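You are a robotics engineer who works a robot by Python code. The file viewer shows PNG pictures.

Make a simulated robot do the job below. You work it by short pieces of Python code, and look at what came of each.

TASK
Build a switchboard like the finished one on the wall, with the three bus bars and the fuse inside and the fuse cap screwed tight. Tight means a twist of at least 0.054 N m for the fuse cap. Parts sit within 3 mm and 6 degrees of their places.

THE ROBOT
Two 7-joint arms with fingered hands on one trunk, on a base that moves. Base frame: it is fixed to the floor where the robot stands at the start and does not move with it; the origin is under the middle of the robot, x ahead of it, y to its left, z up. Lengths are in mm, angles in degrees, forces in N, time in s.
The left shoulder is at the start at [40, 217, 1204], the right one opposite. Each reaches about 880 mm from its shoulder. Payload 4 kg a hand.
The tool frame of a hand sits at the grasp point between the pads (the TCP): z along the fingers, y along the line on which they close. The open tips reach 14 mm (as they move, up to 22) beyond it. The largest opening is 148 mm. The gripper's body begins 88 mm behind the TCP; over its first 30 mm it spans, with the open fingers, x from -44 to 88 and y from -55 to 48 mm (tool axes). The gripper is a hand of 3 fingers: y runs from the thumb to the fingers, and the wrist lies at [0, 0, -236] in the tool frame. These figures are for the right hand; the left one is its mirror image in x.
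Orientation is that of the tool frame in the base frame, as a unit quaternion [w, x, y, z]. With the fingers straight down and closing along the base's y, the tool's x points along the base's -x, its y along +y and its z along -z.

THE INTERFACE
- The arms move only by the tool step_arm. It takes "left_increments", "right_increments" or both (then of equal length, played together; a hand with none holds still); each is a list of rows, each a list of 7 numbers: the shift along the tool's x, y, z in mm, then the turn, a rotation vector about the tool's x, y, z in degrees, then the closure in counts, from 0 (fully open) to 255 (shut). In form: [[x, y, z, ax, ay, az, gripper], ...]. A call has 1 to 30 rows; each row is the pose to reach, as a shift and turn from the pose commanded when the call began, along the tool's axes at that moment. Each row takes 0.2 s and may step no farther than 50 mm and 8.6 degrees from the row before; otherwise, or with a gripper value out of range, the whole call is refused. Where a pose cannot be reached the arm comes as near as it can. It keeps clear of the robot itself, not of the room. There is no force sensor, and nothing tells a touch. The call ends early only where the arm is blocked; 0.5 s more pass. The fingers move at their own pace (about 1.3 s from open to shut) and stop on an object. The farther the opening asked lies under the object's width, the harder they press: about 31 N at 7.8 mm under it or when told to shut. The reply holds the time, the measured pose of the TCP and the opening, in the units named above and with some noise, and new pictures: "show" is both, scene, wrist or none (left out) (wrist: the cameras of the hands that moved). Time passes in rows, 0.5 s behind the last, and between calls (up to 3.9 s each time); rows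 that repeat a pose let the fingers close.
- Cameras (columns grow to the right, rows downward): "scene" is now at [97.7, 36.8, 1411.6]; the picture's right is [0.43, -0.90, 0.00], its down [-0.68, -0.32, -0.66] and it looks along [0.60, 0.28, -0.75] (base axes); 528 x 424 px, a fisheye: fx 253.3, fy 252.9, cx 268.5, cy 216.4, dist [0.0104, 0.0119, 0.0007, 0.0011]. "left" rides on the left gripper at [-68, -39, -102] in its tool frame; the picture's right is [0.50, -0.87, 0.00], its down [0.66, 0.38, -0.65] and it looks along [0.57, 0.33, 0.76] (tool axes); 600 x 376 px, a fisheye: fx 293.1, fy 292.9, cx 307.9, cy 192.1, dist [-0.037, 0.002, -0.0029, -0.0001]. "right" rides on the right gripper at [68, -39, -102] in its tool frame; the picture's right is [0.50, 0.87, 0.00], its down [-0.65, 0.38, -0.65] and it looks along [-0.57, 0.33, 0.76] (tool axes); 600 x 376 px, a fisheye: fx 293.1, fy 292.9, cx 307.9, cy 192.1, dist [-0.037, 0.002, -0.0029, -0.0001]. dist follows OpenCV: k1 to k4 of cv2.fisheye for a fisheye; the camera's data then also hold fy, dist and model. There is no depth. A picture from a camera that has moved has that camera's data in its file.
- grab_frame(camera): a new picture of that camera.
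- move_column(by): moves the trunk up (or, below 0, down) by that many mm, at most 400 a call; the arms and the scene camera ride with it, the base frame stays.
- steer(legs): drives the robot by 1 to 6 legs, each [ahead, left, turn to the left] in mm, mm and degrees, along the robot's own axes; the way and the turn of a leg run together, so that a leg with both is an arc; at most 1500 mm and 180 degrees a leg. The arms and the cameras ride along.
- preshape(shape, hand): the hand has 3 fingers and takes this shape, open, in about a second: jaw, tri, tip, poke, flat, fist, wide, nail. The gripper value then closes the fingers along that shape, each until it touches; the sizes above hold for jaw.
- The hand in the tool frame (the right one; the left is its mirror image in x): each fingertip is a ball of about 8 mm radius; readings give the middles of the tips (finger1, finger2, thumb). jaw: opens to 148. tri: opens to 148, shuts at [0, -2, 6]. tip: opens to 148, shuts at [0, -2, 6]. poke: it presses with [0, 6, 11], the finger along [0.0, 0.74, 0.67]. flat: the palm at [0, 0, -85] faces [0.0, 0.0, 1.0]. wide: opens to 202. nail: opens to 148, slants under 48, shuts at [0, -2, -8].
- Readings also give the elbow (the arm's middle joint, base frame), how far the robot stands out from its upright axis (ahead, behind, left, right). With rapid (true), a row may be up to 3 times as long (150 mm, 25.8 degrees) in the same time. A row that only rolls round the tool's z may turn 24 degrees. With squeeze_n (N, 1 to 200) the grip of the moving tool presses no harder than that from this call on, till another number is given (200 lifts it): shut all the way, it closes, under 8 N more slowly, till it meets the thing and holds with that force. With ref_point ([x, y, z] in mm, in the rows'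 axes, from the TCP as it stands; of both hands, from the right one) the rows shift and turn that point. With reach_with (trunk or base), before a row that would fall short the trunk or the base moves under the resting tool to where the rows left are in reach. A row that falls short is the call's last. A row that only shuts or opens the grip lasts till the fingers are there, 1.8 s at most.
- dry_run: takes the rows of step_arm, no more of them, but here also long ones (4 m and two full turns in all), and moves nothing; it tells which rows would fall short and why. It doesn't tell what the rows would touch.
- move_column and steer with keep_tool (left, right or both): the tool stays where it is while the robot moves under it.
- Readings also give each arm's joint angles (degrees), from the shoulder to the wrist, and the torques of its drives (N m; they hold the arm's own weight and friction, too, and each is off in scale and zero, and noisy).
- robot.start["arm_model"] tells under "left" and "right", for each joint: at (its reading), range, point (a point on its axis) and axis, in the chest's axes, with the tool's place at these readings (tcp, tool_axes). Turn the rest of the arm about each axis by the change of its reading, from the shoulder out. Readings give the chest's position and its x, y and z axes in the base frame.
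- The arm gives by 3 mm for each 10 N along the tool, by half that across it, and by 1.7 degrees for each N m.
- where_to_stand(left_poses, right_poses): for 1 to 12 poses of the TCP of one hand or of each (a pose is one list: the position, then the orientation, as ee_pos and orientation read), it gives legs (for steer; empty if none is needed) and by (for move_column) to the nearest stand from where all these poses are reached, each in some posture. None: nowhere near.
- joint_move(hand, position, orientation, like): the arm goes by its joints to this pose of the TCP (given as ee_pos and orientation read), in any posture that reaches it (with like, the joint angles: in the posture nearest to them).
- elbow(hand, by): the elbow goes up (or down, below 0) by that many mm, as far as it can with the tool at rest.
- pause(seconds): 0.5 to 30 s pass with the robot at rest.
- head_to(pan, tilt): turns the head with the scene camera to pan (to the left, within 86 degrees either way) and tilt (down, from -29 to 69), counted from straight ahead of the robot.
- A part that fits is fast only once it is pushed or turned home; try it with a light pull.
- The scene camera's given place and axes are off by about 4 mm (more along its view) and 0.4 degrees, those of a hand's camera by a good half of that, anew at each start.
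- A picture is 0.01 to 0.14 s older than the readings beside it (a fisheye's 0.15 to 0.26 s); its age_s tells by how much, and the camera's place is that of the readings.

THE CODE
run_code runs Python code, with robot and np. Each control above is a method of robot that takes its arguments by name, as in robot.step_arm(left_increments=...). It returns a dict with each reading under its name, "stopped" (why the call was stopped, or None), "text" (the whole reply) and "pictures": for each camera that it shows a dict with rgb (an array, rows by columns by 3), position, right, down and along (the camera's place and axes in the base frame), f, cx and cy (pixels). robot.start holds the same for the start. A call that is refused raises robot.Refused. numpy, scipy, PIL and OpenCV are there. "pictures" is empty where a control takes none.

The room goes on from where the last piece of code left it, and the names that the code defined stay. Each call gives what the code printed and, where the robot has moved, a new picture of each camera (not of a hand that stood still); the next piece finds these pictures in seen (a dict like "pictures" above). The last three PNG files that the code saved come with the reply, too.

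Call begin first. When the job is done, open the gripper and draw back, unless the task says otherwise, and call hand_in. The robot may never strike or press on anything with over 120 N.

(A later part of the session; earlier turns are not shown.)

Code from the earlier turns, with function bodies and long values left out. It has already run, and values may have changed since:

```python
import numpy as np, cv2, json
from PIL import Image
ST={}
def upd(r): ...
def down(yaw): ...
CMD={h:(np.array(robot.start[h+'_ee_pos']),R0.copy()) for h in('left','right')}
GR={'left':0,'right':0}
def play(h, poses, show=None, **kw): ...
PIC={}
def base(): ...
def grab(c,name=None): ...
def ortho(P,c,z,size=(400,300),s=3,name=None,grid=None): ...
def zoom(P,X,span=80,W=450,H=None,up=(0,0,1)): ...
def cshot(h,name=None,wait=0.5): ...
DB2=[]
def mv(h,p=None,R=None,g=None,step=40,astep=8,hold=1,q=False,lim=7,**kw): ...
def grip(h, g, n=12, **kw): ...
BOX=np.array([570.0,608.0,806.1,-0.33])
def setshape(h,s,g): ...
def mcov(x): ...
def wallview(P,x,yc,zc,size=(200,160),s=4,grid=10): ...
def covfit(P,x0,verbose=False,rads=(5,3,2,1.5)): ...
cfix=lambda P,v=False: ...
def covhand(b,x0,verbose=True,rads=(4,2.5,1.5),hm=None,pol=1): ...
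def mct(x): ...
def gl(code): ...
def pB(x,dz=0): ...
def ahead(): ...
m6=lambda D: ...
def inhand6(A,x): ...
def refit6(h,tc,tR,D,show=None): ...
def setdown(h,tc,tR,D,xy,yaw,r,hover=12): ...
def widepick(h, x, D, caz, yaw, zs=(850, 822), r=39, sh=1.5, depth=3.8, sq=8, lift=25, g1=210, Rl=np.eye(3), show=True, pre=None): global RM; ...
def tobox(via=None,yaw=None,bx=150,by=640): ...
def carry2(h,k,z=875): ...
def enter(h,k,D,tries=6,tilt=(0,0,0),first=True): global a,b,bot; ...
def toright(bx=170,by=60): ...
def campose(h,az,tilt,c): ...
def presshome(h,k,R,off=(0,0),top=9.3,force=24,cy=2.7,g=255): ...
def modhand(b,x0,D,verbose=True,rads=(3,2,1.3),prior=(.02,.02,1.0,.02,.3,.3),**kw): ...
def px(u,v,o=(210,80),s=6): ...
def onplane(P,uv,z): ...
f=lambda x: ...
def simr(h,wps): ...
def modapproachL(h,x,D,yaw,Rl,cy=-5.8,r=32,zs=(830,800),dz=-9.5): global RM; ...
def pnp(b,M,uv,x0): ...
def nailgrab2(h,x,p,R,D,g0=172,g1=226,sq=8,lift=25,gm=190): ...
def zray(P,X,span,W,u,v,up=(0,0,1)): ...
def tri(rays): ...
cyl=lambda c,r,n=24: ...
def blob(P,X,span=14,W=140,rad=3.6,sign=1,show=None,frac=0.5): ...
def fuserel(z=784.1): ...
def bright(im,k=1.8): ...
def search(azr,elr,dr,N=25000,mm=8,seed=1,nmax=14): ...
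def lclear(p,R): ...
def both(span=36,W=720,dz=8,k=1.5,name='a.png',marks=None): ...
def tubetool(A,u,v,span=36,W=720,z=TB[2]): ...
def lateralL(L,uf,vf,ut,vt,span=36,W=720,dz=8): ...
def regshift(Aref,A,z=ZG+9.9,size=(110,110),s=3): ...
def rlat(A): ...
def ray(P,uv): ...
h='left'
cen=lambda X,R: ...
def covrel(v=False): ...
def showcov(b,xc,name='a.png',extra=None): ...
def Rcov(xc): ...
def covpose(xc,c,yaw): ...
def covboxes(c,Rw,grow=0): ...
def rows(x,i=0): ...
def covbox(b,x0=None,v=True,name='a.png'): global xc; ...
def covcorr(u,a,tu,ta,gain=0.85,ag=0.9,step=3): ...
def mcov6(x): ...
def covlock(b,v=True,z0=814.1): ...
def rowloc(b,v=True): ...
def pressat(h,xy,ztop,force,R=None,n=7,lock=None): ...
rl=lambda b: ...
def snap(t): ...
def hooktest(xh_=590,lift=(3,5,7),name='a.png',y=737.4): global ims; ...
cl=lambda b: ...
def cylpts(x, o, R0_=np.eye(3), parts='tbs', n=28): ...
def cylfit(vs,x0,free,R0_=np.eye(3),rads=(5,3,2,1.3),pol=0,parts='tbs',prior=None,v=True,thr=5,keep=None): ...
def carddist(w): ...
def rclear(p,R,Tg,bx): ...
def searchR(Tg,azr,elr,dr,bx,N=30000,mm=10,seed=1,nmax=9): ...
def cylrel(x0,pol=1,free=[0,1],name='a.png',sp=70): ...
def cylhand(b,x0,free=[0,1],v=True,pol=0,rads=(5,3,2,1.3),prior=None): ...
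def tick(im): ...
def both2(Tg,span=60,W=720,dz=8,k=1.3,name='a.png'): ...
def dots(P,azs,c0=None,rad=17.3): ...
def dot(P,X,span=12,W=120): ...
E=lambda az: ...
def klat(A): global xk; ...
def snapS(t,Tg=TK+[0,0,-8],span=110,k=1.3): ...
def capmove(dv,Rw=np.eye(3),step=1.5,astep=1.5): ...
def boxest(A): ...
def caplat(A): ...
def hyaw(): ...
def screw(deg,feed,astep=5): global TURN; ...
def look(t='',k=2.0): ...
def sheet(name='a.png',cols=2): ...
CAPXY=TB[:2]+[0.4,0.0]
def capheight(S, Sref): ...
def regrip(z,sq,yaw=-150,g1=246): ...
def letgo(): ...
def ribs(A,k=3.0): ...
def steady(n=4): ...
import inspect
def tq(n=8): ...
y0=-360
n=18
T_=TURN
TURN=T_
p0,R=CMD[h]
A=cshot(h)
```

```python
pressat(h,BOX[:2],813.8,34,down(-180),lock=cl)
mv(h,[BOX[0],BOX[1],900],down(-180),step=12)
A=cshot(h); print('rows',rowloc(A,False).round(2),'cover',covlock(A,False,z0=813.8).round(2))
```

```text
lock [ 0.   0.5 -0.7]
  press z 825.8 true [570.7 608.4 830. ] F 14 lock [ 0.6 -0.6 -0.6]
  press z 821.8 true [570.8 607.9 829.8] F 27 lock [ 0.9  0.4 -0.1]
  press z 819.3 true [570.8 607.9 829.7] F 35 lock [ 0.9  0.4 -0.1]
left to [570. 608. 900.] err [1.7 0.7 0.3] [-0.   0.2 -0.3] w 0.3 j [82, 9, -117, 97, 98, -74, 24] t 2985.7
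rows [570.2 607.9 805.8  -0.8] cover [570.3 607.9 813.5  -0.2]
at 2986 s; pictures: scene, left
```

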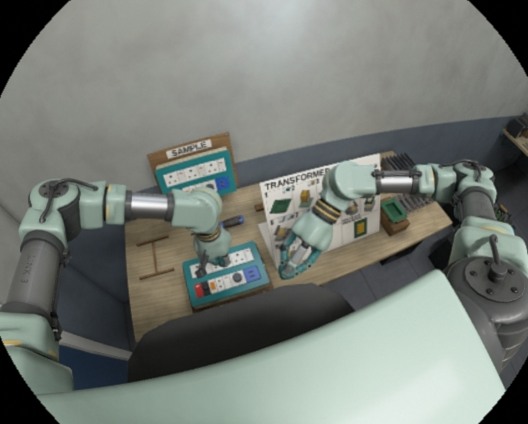

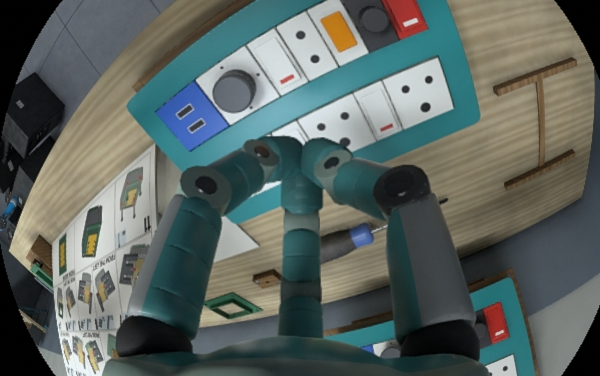

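```python
mv(h,[BOX[0]-10,BOX[1],930],down(-180),step=15,q=True)
grip(h,0,squeeze_n=8)
A=cshot(h,'final')
print(list(PIC.keys()))
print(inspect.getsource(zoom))
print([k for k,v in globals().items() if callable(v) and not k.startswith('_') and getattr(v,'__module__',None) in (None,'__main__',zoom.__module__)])
```

```text
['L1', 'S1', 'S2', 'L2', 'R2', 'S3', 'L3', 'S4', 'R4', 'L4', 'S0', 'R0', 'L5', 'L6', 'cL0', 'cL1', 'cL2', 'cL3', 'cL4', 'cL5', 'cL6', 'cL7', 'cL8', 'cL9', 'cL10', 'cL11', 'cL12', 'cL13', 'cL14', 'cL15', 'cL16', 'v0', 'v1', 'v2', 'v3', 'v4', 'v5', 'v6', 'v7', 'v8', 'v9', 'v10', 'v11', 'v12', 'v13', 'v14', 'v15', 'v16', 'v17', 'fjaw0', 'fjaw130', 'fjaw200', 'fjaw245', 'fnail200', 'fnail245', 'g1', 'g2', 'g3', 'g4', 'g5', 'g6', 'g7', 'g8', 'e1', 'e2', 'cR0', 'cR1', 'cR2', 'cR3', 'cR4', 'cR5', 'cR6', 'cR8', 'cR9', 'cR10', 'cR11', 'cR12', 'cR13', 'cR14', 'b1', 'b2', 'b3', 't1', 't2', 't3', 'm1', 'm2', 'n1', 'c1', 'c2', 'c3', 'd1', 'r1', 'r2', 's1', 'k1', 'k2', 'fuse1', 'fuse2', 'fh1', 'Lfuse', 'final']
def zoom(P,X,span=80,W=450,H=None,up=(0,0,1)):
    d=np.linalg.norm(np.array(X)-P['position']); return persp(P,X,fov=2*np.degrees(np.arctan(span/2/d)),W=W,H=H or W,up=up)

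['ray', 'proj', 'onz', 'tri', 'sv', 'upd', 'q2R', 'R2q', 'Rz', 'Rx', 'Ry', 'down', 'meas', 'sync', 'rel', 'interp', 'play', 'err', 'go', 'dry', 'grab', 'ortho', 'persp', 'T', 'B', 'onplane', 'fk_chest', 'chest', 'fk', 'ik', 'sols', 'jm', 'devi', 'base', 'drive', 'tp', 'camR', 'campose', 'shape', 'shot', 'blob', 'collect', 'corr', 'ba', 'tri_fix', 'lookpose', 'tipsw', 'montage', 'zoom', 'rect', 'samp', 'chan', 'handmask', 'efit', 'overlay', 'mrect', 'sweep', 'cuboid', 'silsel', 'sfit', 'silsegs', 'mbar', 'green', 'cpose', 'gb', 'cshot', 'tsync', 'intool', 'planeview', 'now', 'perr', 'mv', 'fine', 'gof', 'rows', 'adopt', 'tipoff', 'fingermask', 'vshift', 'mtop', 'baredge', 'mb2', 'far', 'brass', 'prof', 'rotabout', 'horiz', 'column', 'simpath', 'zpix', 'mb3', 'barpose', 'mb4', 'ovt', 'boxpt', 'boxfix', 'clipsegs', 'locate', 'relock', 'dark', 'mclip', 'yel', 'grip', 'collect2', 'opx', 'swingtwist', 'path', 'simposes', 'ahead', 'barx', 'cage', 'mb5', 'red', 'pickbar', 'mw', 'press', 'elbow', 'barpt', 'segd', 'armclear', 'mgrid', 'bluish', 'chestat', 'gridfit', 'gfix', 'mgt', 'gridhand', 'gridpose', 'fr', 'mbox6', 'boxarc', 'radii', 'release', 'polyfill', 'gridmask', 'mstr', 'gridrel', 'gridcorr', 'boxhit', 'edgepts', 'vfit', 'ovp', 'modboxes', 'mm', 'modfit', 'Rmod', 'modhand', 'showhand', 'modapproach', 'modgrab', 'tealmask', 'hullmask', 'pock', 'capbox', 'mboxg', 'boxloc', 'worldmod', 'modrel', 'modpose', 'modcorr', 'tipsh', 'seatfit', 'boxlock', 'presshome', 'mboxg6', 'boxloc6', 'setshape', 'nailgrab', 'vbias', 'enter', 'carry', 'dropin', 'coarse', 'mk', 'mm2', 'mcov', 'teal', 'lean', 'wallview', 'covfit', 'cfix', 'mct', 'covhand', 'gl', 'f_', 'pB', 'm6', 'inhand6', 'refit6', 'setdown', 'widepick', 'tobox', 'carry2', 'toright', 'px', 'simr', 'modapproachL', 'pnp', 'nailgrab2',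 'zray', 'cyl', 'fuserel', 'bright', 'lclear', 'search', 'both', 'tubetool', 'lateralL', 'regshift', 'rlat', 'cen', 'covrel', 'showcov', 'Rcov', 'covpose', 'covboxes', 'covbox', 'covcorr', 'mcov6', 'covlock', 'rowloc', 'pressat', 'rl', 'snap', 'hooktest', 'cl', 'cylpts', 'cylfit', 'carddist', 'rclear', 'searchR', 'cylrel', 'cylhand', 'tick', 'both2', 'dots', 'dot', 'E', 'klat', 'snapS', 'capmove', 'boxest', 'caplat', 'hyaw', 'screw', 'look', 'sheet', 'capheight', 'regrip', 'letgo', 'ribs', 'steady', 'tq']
at 2990 s; pictures: scene, left
```

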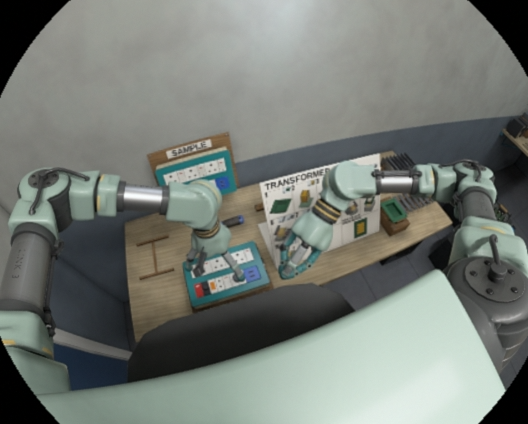

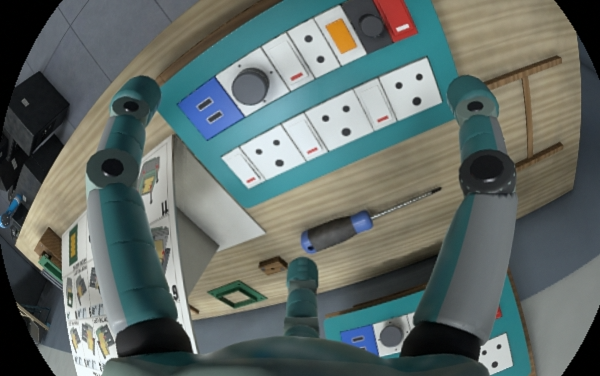

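```python
Xs=np.array([824,620,940.])
c=[]
for i,P in enumerate(DB2):
    try:
        d=Xs-P['position']; L=np.linalg.norm(d); ca=d@P['along']/L
        if ca>0.8: c.append((round(L),round(ca,2),round(d[0]/L,2),i))
    except Exception as e: pass
print(sorted(c)[:20])
c=[]
for k,P in PIC.items():
    try:
        d=Xs-P['position']; L=np.linalg.norm(d); ca=d@P['along']/L
        if ca>0.7: c.append((round(L),round(ca,2),round(d[0]/L,2),k))
    except Exception as e: pass
print(sorted(c)[:20])
```

```text
[(227, np.float64(0.95), np.float64(0.96), 407), (369, np.float64(0.83), np.float64(0.82), 694), (370, np.float64(0.83), np.float64(0.82), 693), (371, np.float64(0.82), np.float64(0.81), 666), (371, np.float64(0.82), np.float64(0.81), 691), (371, np.float64(0.82), np.float64(0.81), 695), (371, np.float64(0.83), np.float64(0.81), 692), (371, np.float64(0.83), np.float64(0.82), 664), (371, np.float64(0.83), np.float64(0.82), 665), (371, np.float64(0.84), np.float64(0.82), 686), (372, np.float64(0.82), np.float64(0.81), 658), (372, np.float64(0.82), np.float64(0.81), 683), (372, np.float64(0.82), np.float64(0.81), 687), (372, np.float64(0.83), np.float64(0.81), 657), (372, np.float64(0.83), np.float64(0.81), 684), (372, np.float64(0.83), np.float64(0.82), 663), (372, np.float64(0.84), np.float64(0.81), 685), (373, np.float64(0.82), np.float64(0.81), 662), (373, np.float64(0.82), np.float64(0.82), 656), (374, np.float64(0.82), np.float64(0.81), 655)]
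[(227, np.float64(0.95), np.float64(0.96), 's1'), (251, np.float64(0.75), np.float64(0.96), 'cL9'), (255, np.float64(0.76), np.float64(0.95), 'v9'), (264, np.float64(0.72), np.float64(0.68), 'e1'), (269, np.float64(0.99), np.float64(0.85), 'L6'), (272, np.float64(0.99), np.float64(0.85), 'v10'), (300, np.float64(0.73), np.float64(0.98), 'cL15'), (303, np.float64(0.75), np.float64(0.9), 'cL2'), (304, np.float64(0.74), np.float64(0.98), 'v16'), (304, np.float64(0.76), np.float64(0.9), 'v2'), (319, np.float64(0.76), np.float64(0.98), 'cL1'), (322, np.float64(0.77), np.float64(0.98), 'v1'), (338, np.float64(0.88), np.float64(0.93), 'cL0'), (342, np.float64(0.88), np.float64(0.93), 'v0'), (345, np.float64(0.75), np.float64(0.9), 'cL8'), (346, np.float64(0.78), np.float64(0.96), 'final'), (350, np.float64(0.75), np.float64(0.9), 'v8'), (362, np.float64(0.75), np.float64(0.04), 'k1'), (369, np.float64(0.83), np.float64(0.73), 'cL14'), (372, np.float64(0.83), np.float64(0.72), 'v15')]
at 2990 s; pictures: none, as the robot has not moved
```

```python
a=ortho(PIC['final'],BOX[:2],815.7,size=(280,190),s=3.4)
Ps=PIC['s1']; print(Ps['position'],Ps['along'])
b=wallview(Ps,826,620,945,size=(280,190),s=3.4,grid=1000)
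b2=wallview(PIC['L6'],826,620,945,size=(280,190),s=3.4,grid=1000)
Image.fromarray(np.vstack([np.hstack([bright(a,1.2),bright(b,1.2)]),np.hstack([bright(a,1.2),bright(b2,1.2)])])).save('a.png')
```

```text
[606.6 561.9 967.6] [ 1.   0.  -0.3]
at 2990 s; pictures: a.png
```

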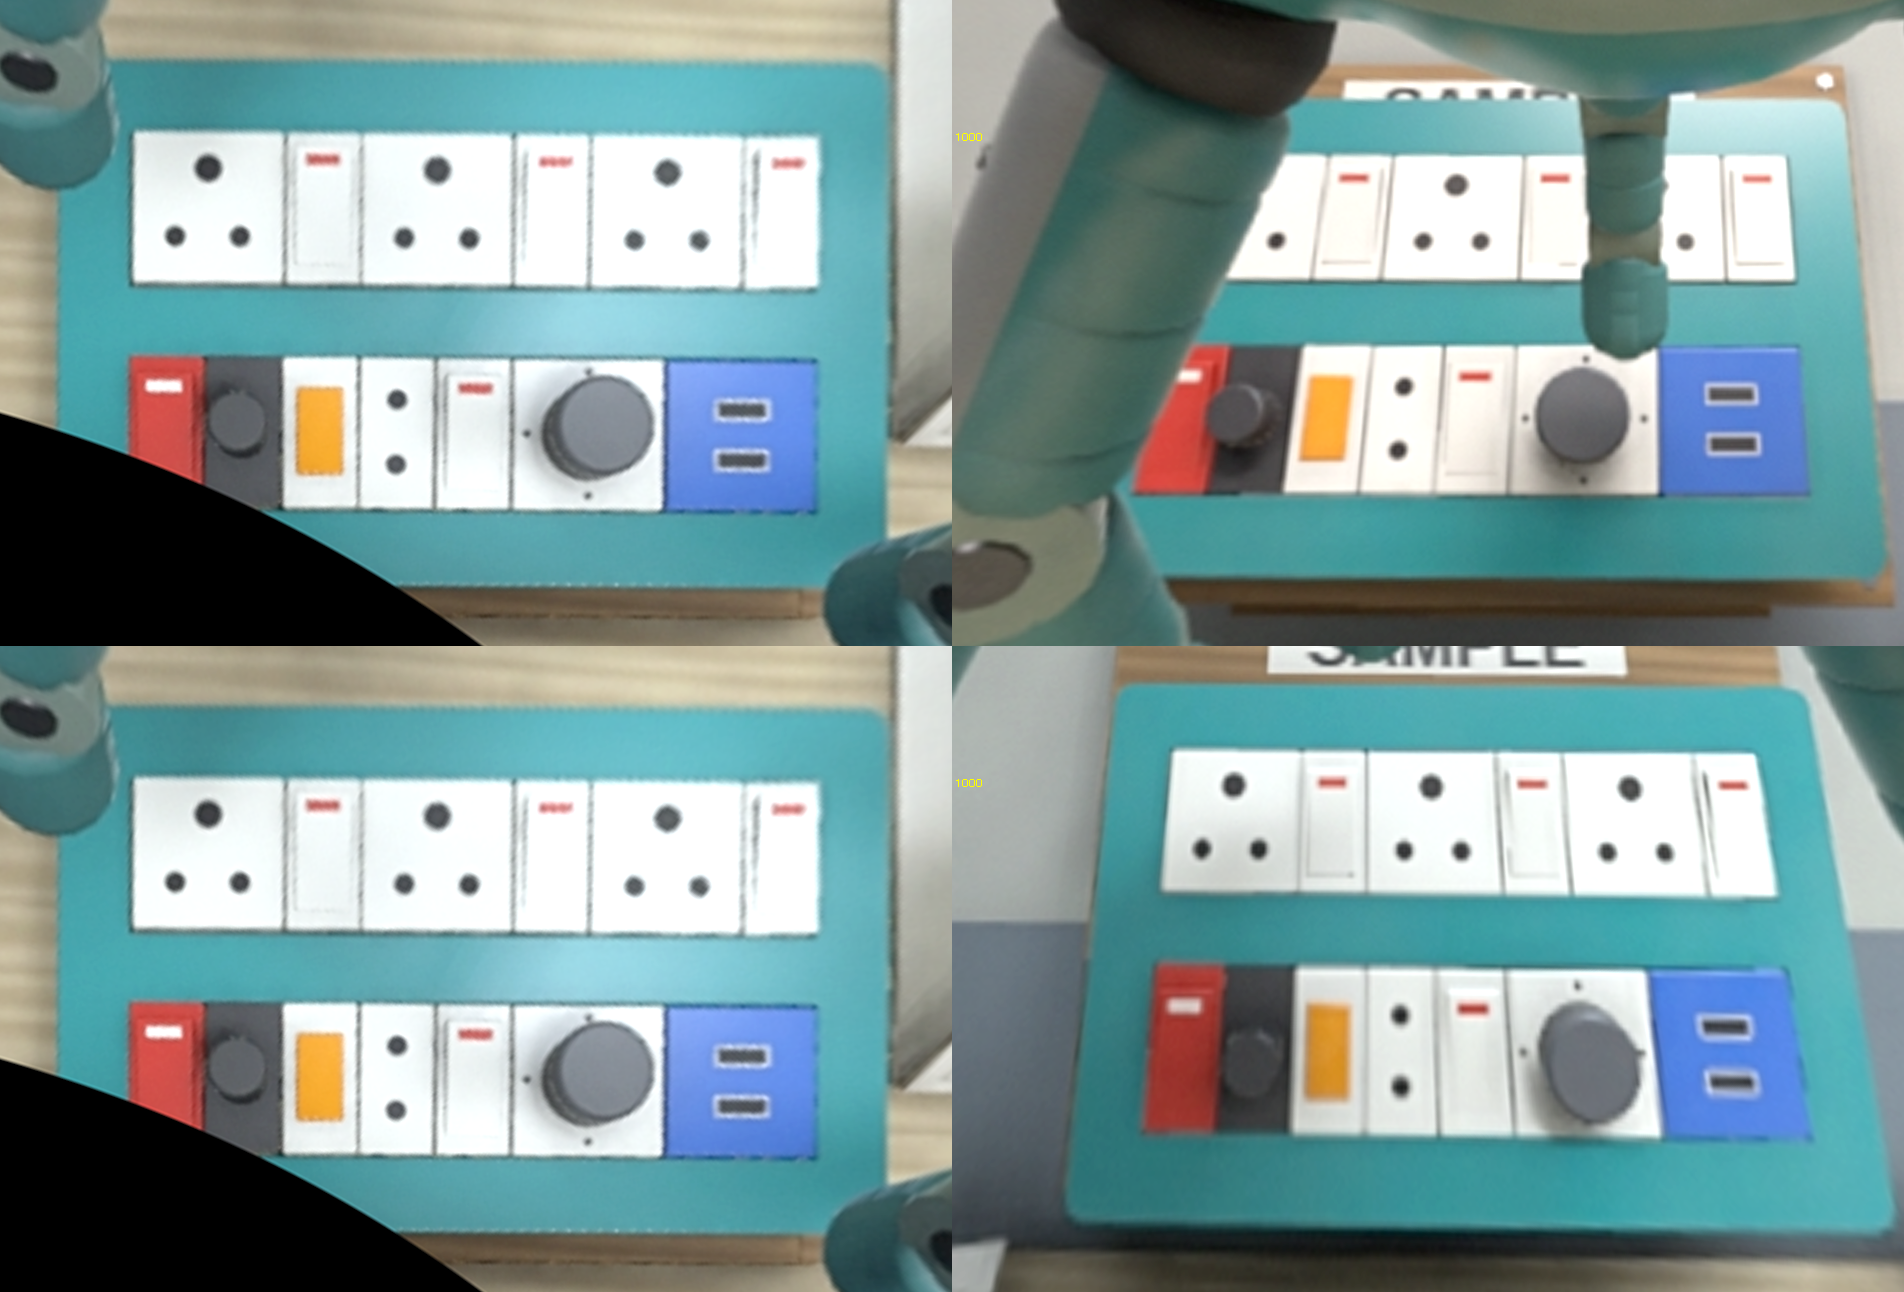

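```python
mv(h,[540,660,1010],down(-180),step=20)
p,R=CMD['right']; print(p,R.round(2))
tips=np.array([[79,49,14],[-79,49,14],[0,-90,14],[79,49,-60],[-79,49,-60],[0,-90,-60]])
print((p+tips@R.T).round(0)); print(base())
print({k:ST[k] for k in ST if 'stand' in k or 'out' in k})
```

```text
left to [ 540.  660. 1010.] err [ 3.  -1.9 -0.6] [-0.   0.1 -0.2] w 147.5 j [96, 18, -116, 117, 106, -78, 31] t 2991.3
[ 440.  470. 1000.] [[ 0.1 -0.9 -0.3]
 [-0.7 -0.3  0.7]
 [-0.7  0.2 -0.7]]
[[ 395.  410.  943.]
 [ 384.  521. 1056.]
 [ 520.  504.  974.]
 [ 419.  362.  994.]
 [ 408.  472. 1106.]
 [ 544.  456. 1024.]]
(np.float64(152.12483378765378), np.float64(609.754577633558), 9.1)
{'stands out': [474.0, 276.0, 373.0, 588.0], "left joints allow a turn about the tool's z of": [210.0, -160.0], 'left hand out of reach, approached as far as the arm can': 'row 1 (row 1: joint 4 at its end (1 is at the shoulder); short by 19.0 mm and 3.0 degrees)', "right joints allow a turn about the tool's z of": [340.0, -100.0], 'right hand out of reach, approached as far as the arm can': 'row 4 (row 4: joint 4 at its end (1 is at the shoulder); short by 28.0 mm and 0.0 degrees)'}
at 2991 s; pictures: scene, left
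```

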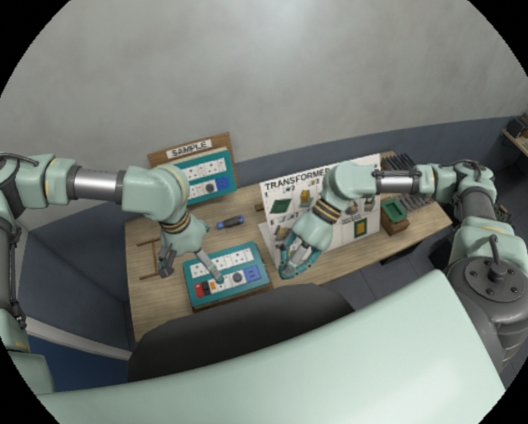

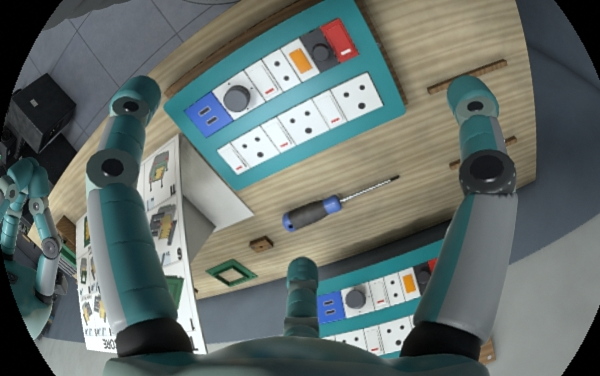

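```python
grip('right',0,squeeze_n=8)
upd(robot.pause(seconds=3))
A=cshot(h); print('rows',rowloc(A,False).round(2),'cover',covlock(A,False,z0=813.8).round(2))
Sx=grab('scene')
print(ST['left_grip_width'],ST['right_grip_width'])
o=[]
for k in ('S1','S3'):
    o.append(ortho(PIC[k],(640,400),762,size=(1300,480),s=1.3))
o.append(ortho(Sx,(640,400),762,size=(1300,480),s=1.3))
Image.fromarray(np.vstack(o)).save('a.png')
```

```text
rows [571.  607.9 807.3  -0.8] cover [571.3 607.1 813.8  -0.4]
147.5 147.4
at 2997 s; pictures: scene, right, a.png
```

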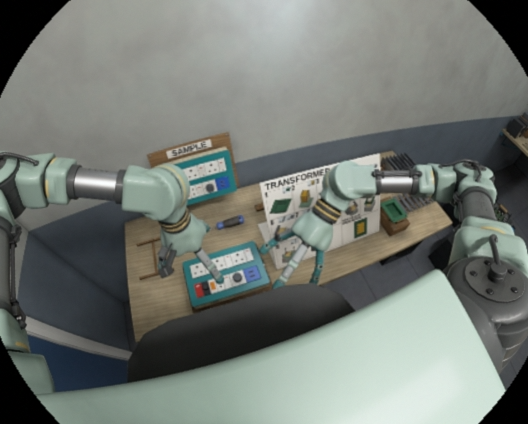

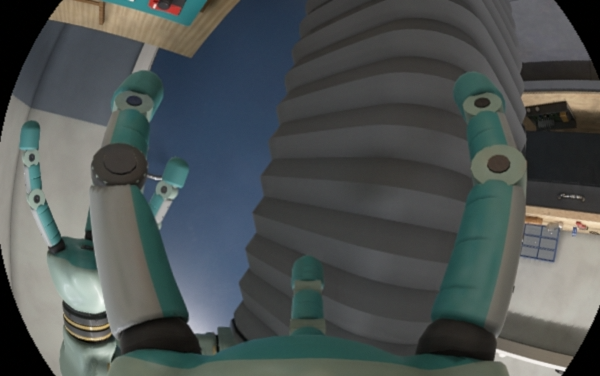

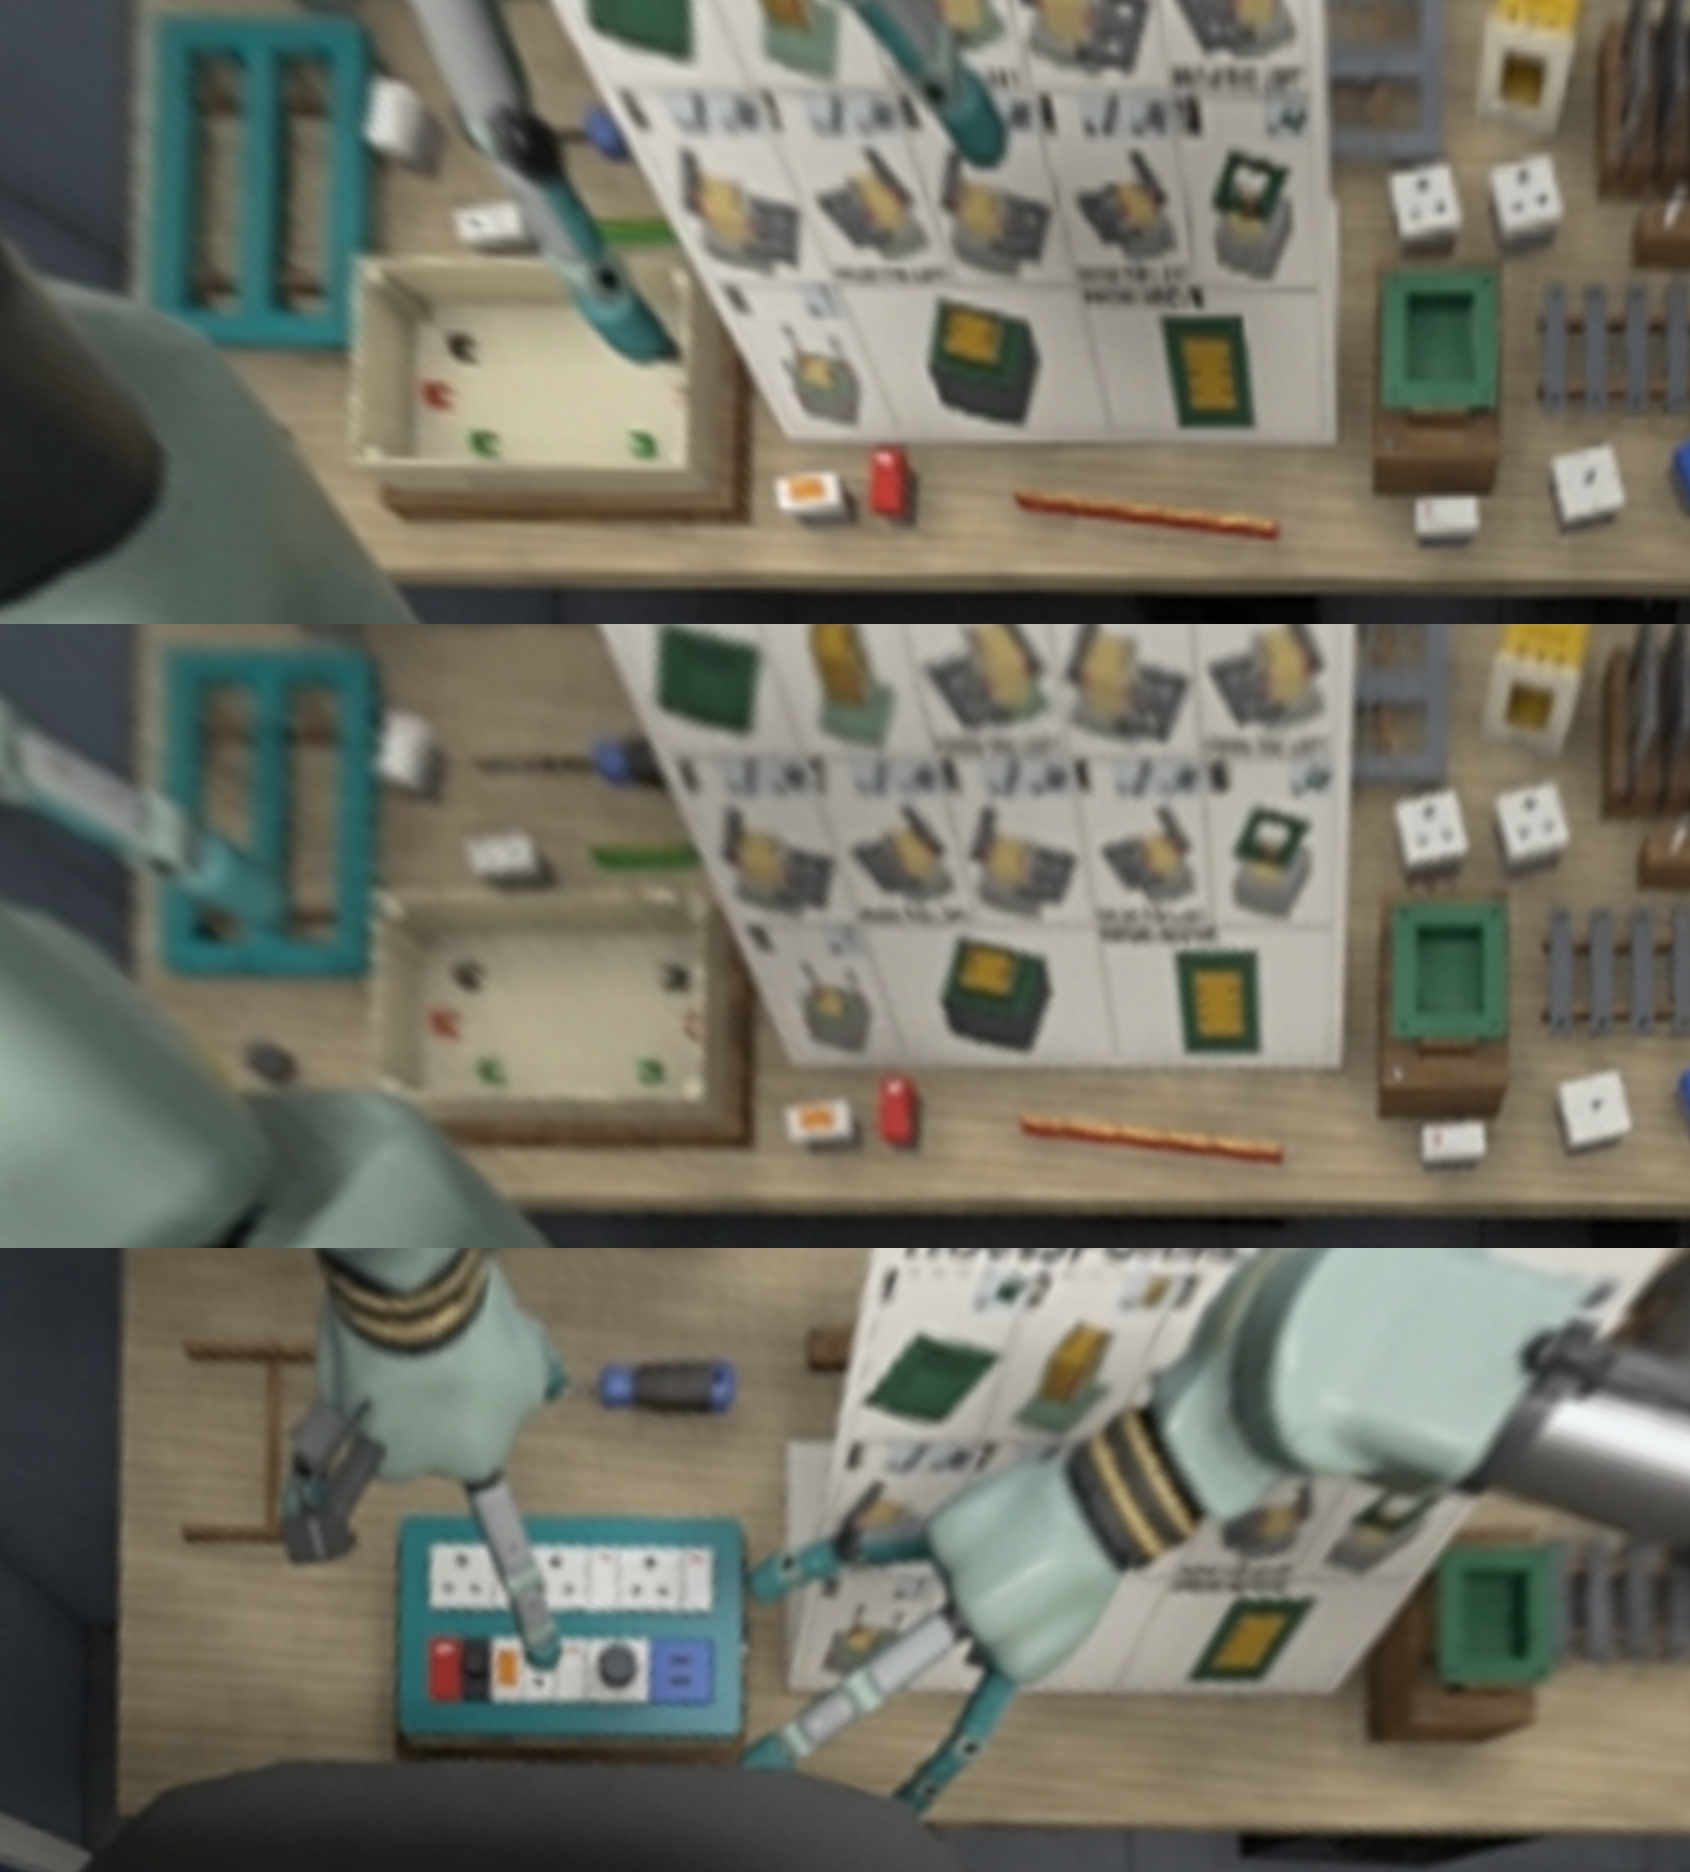

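Request:
hand_in()

```text
Handed in.
```

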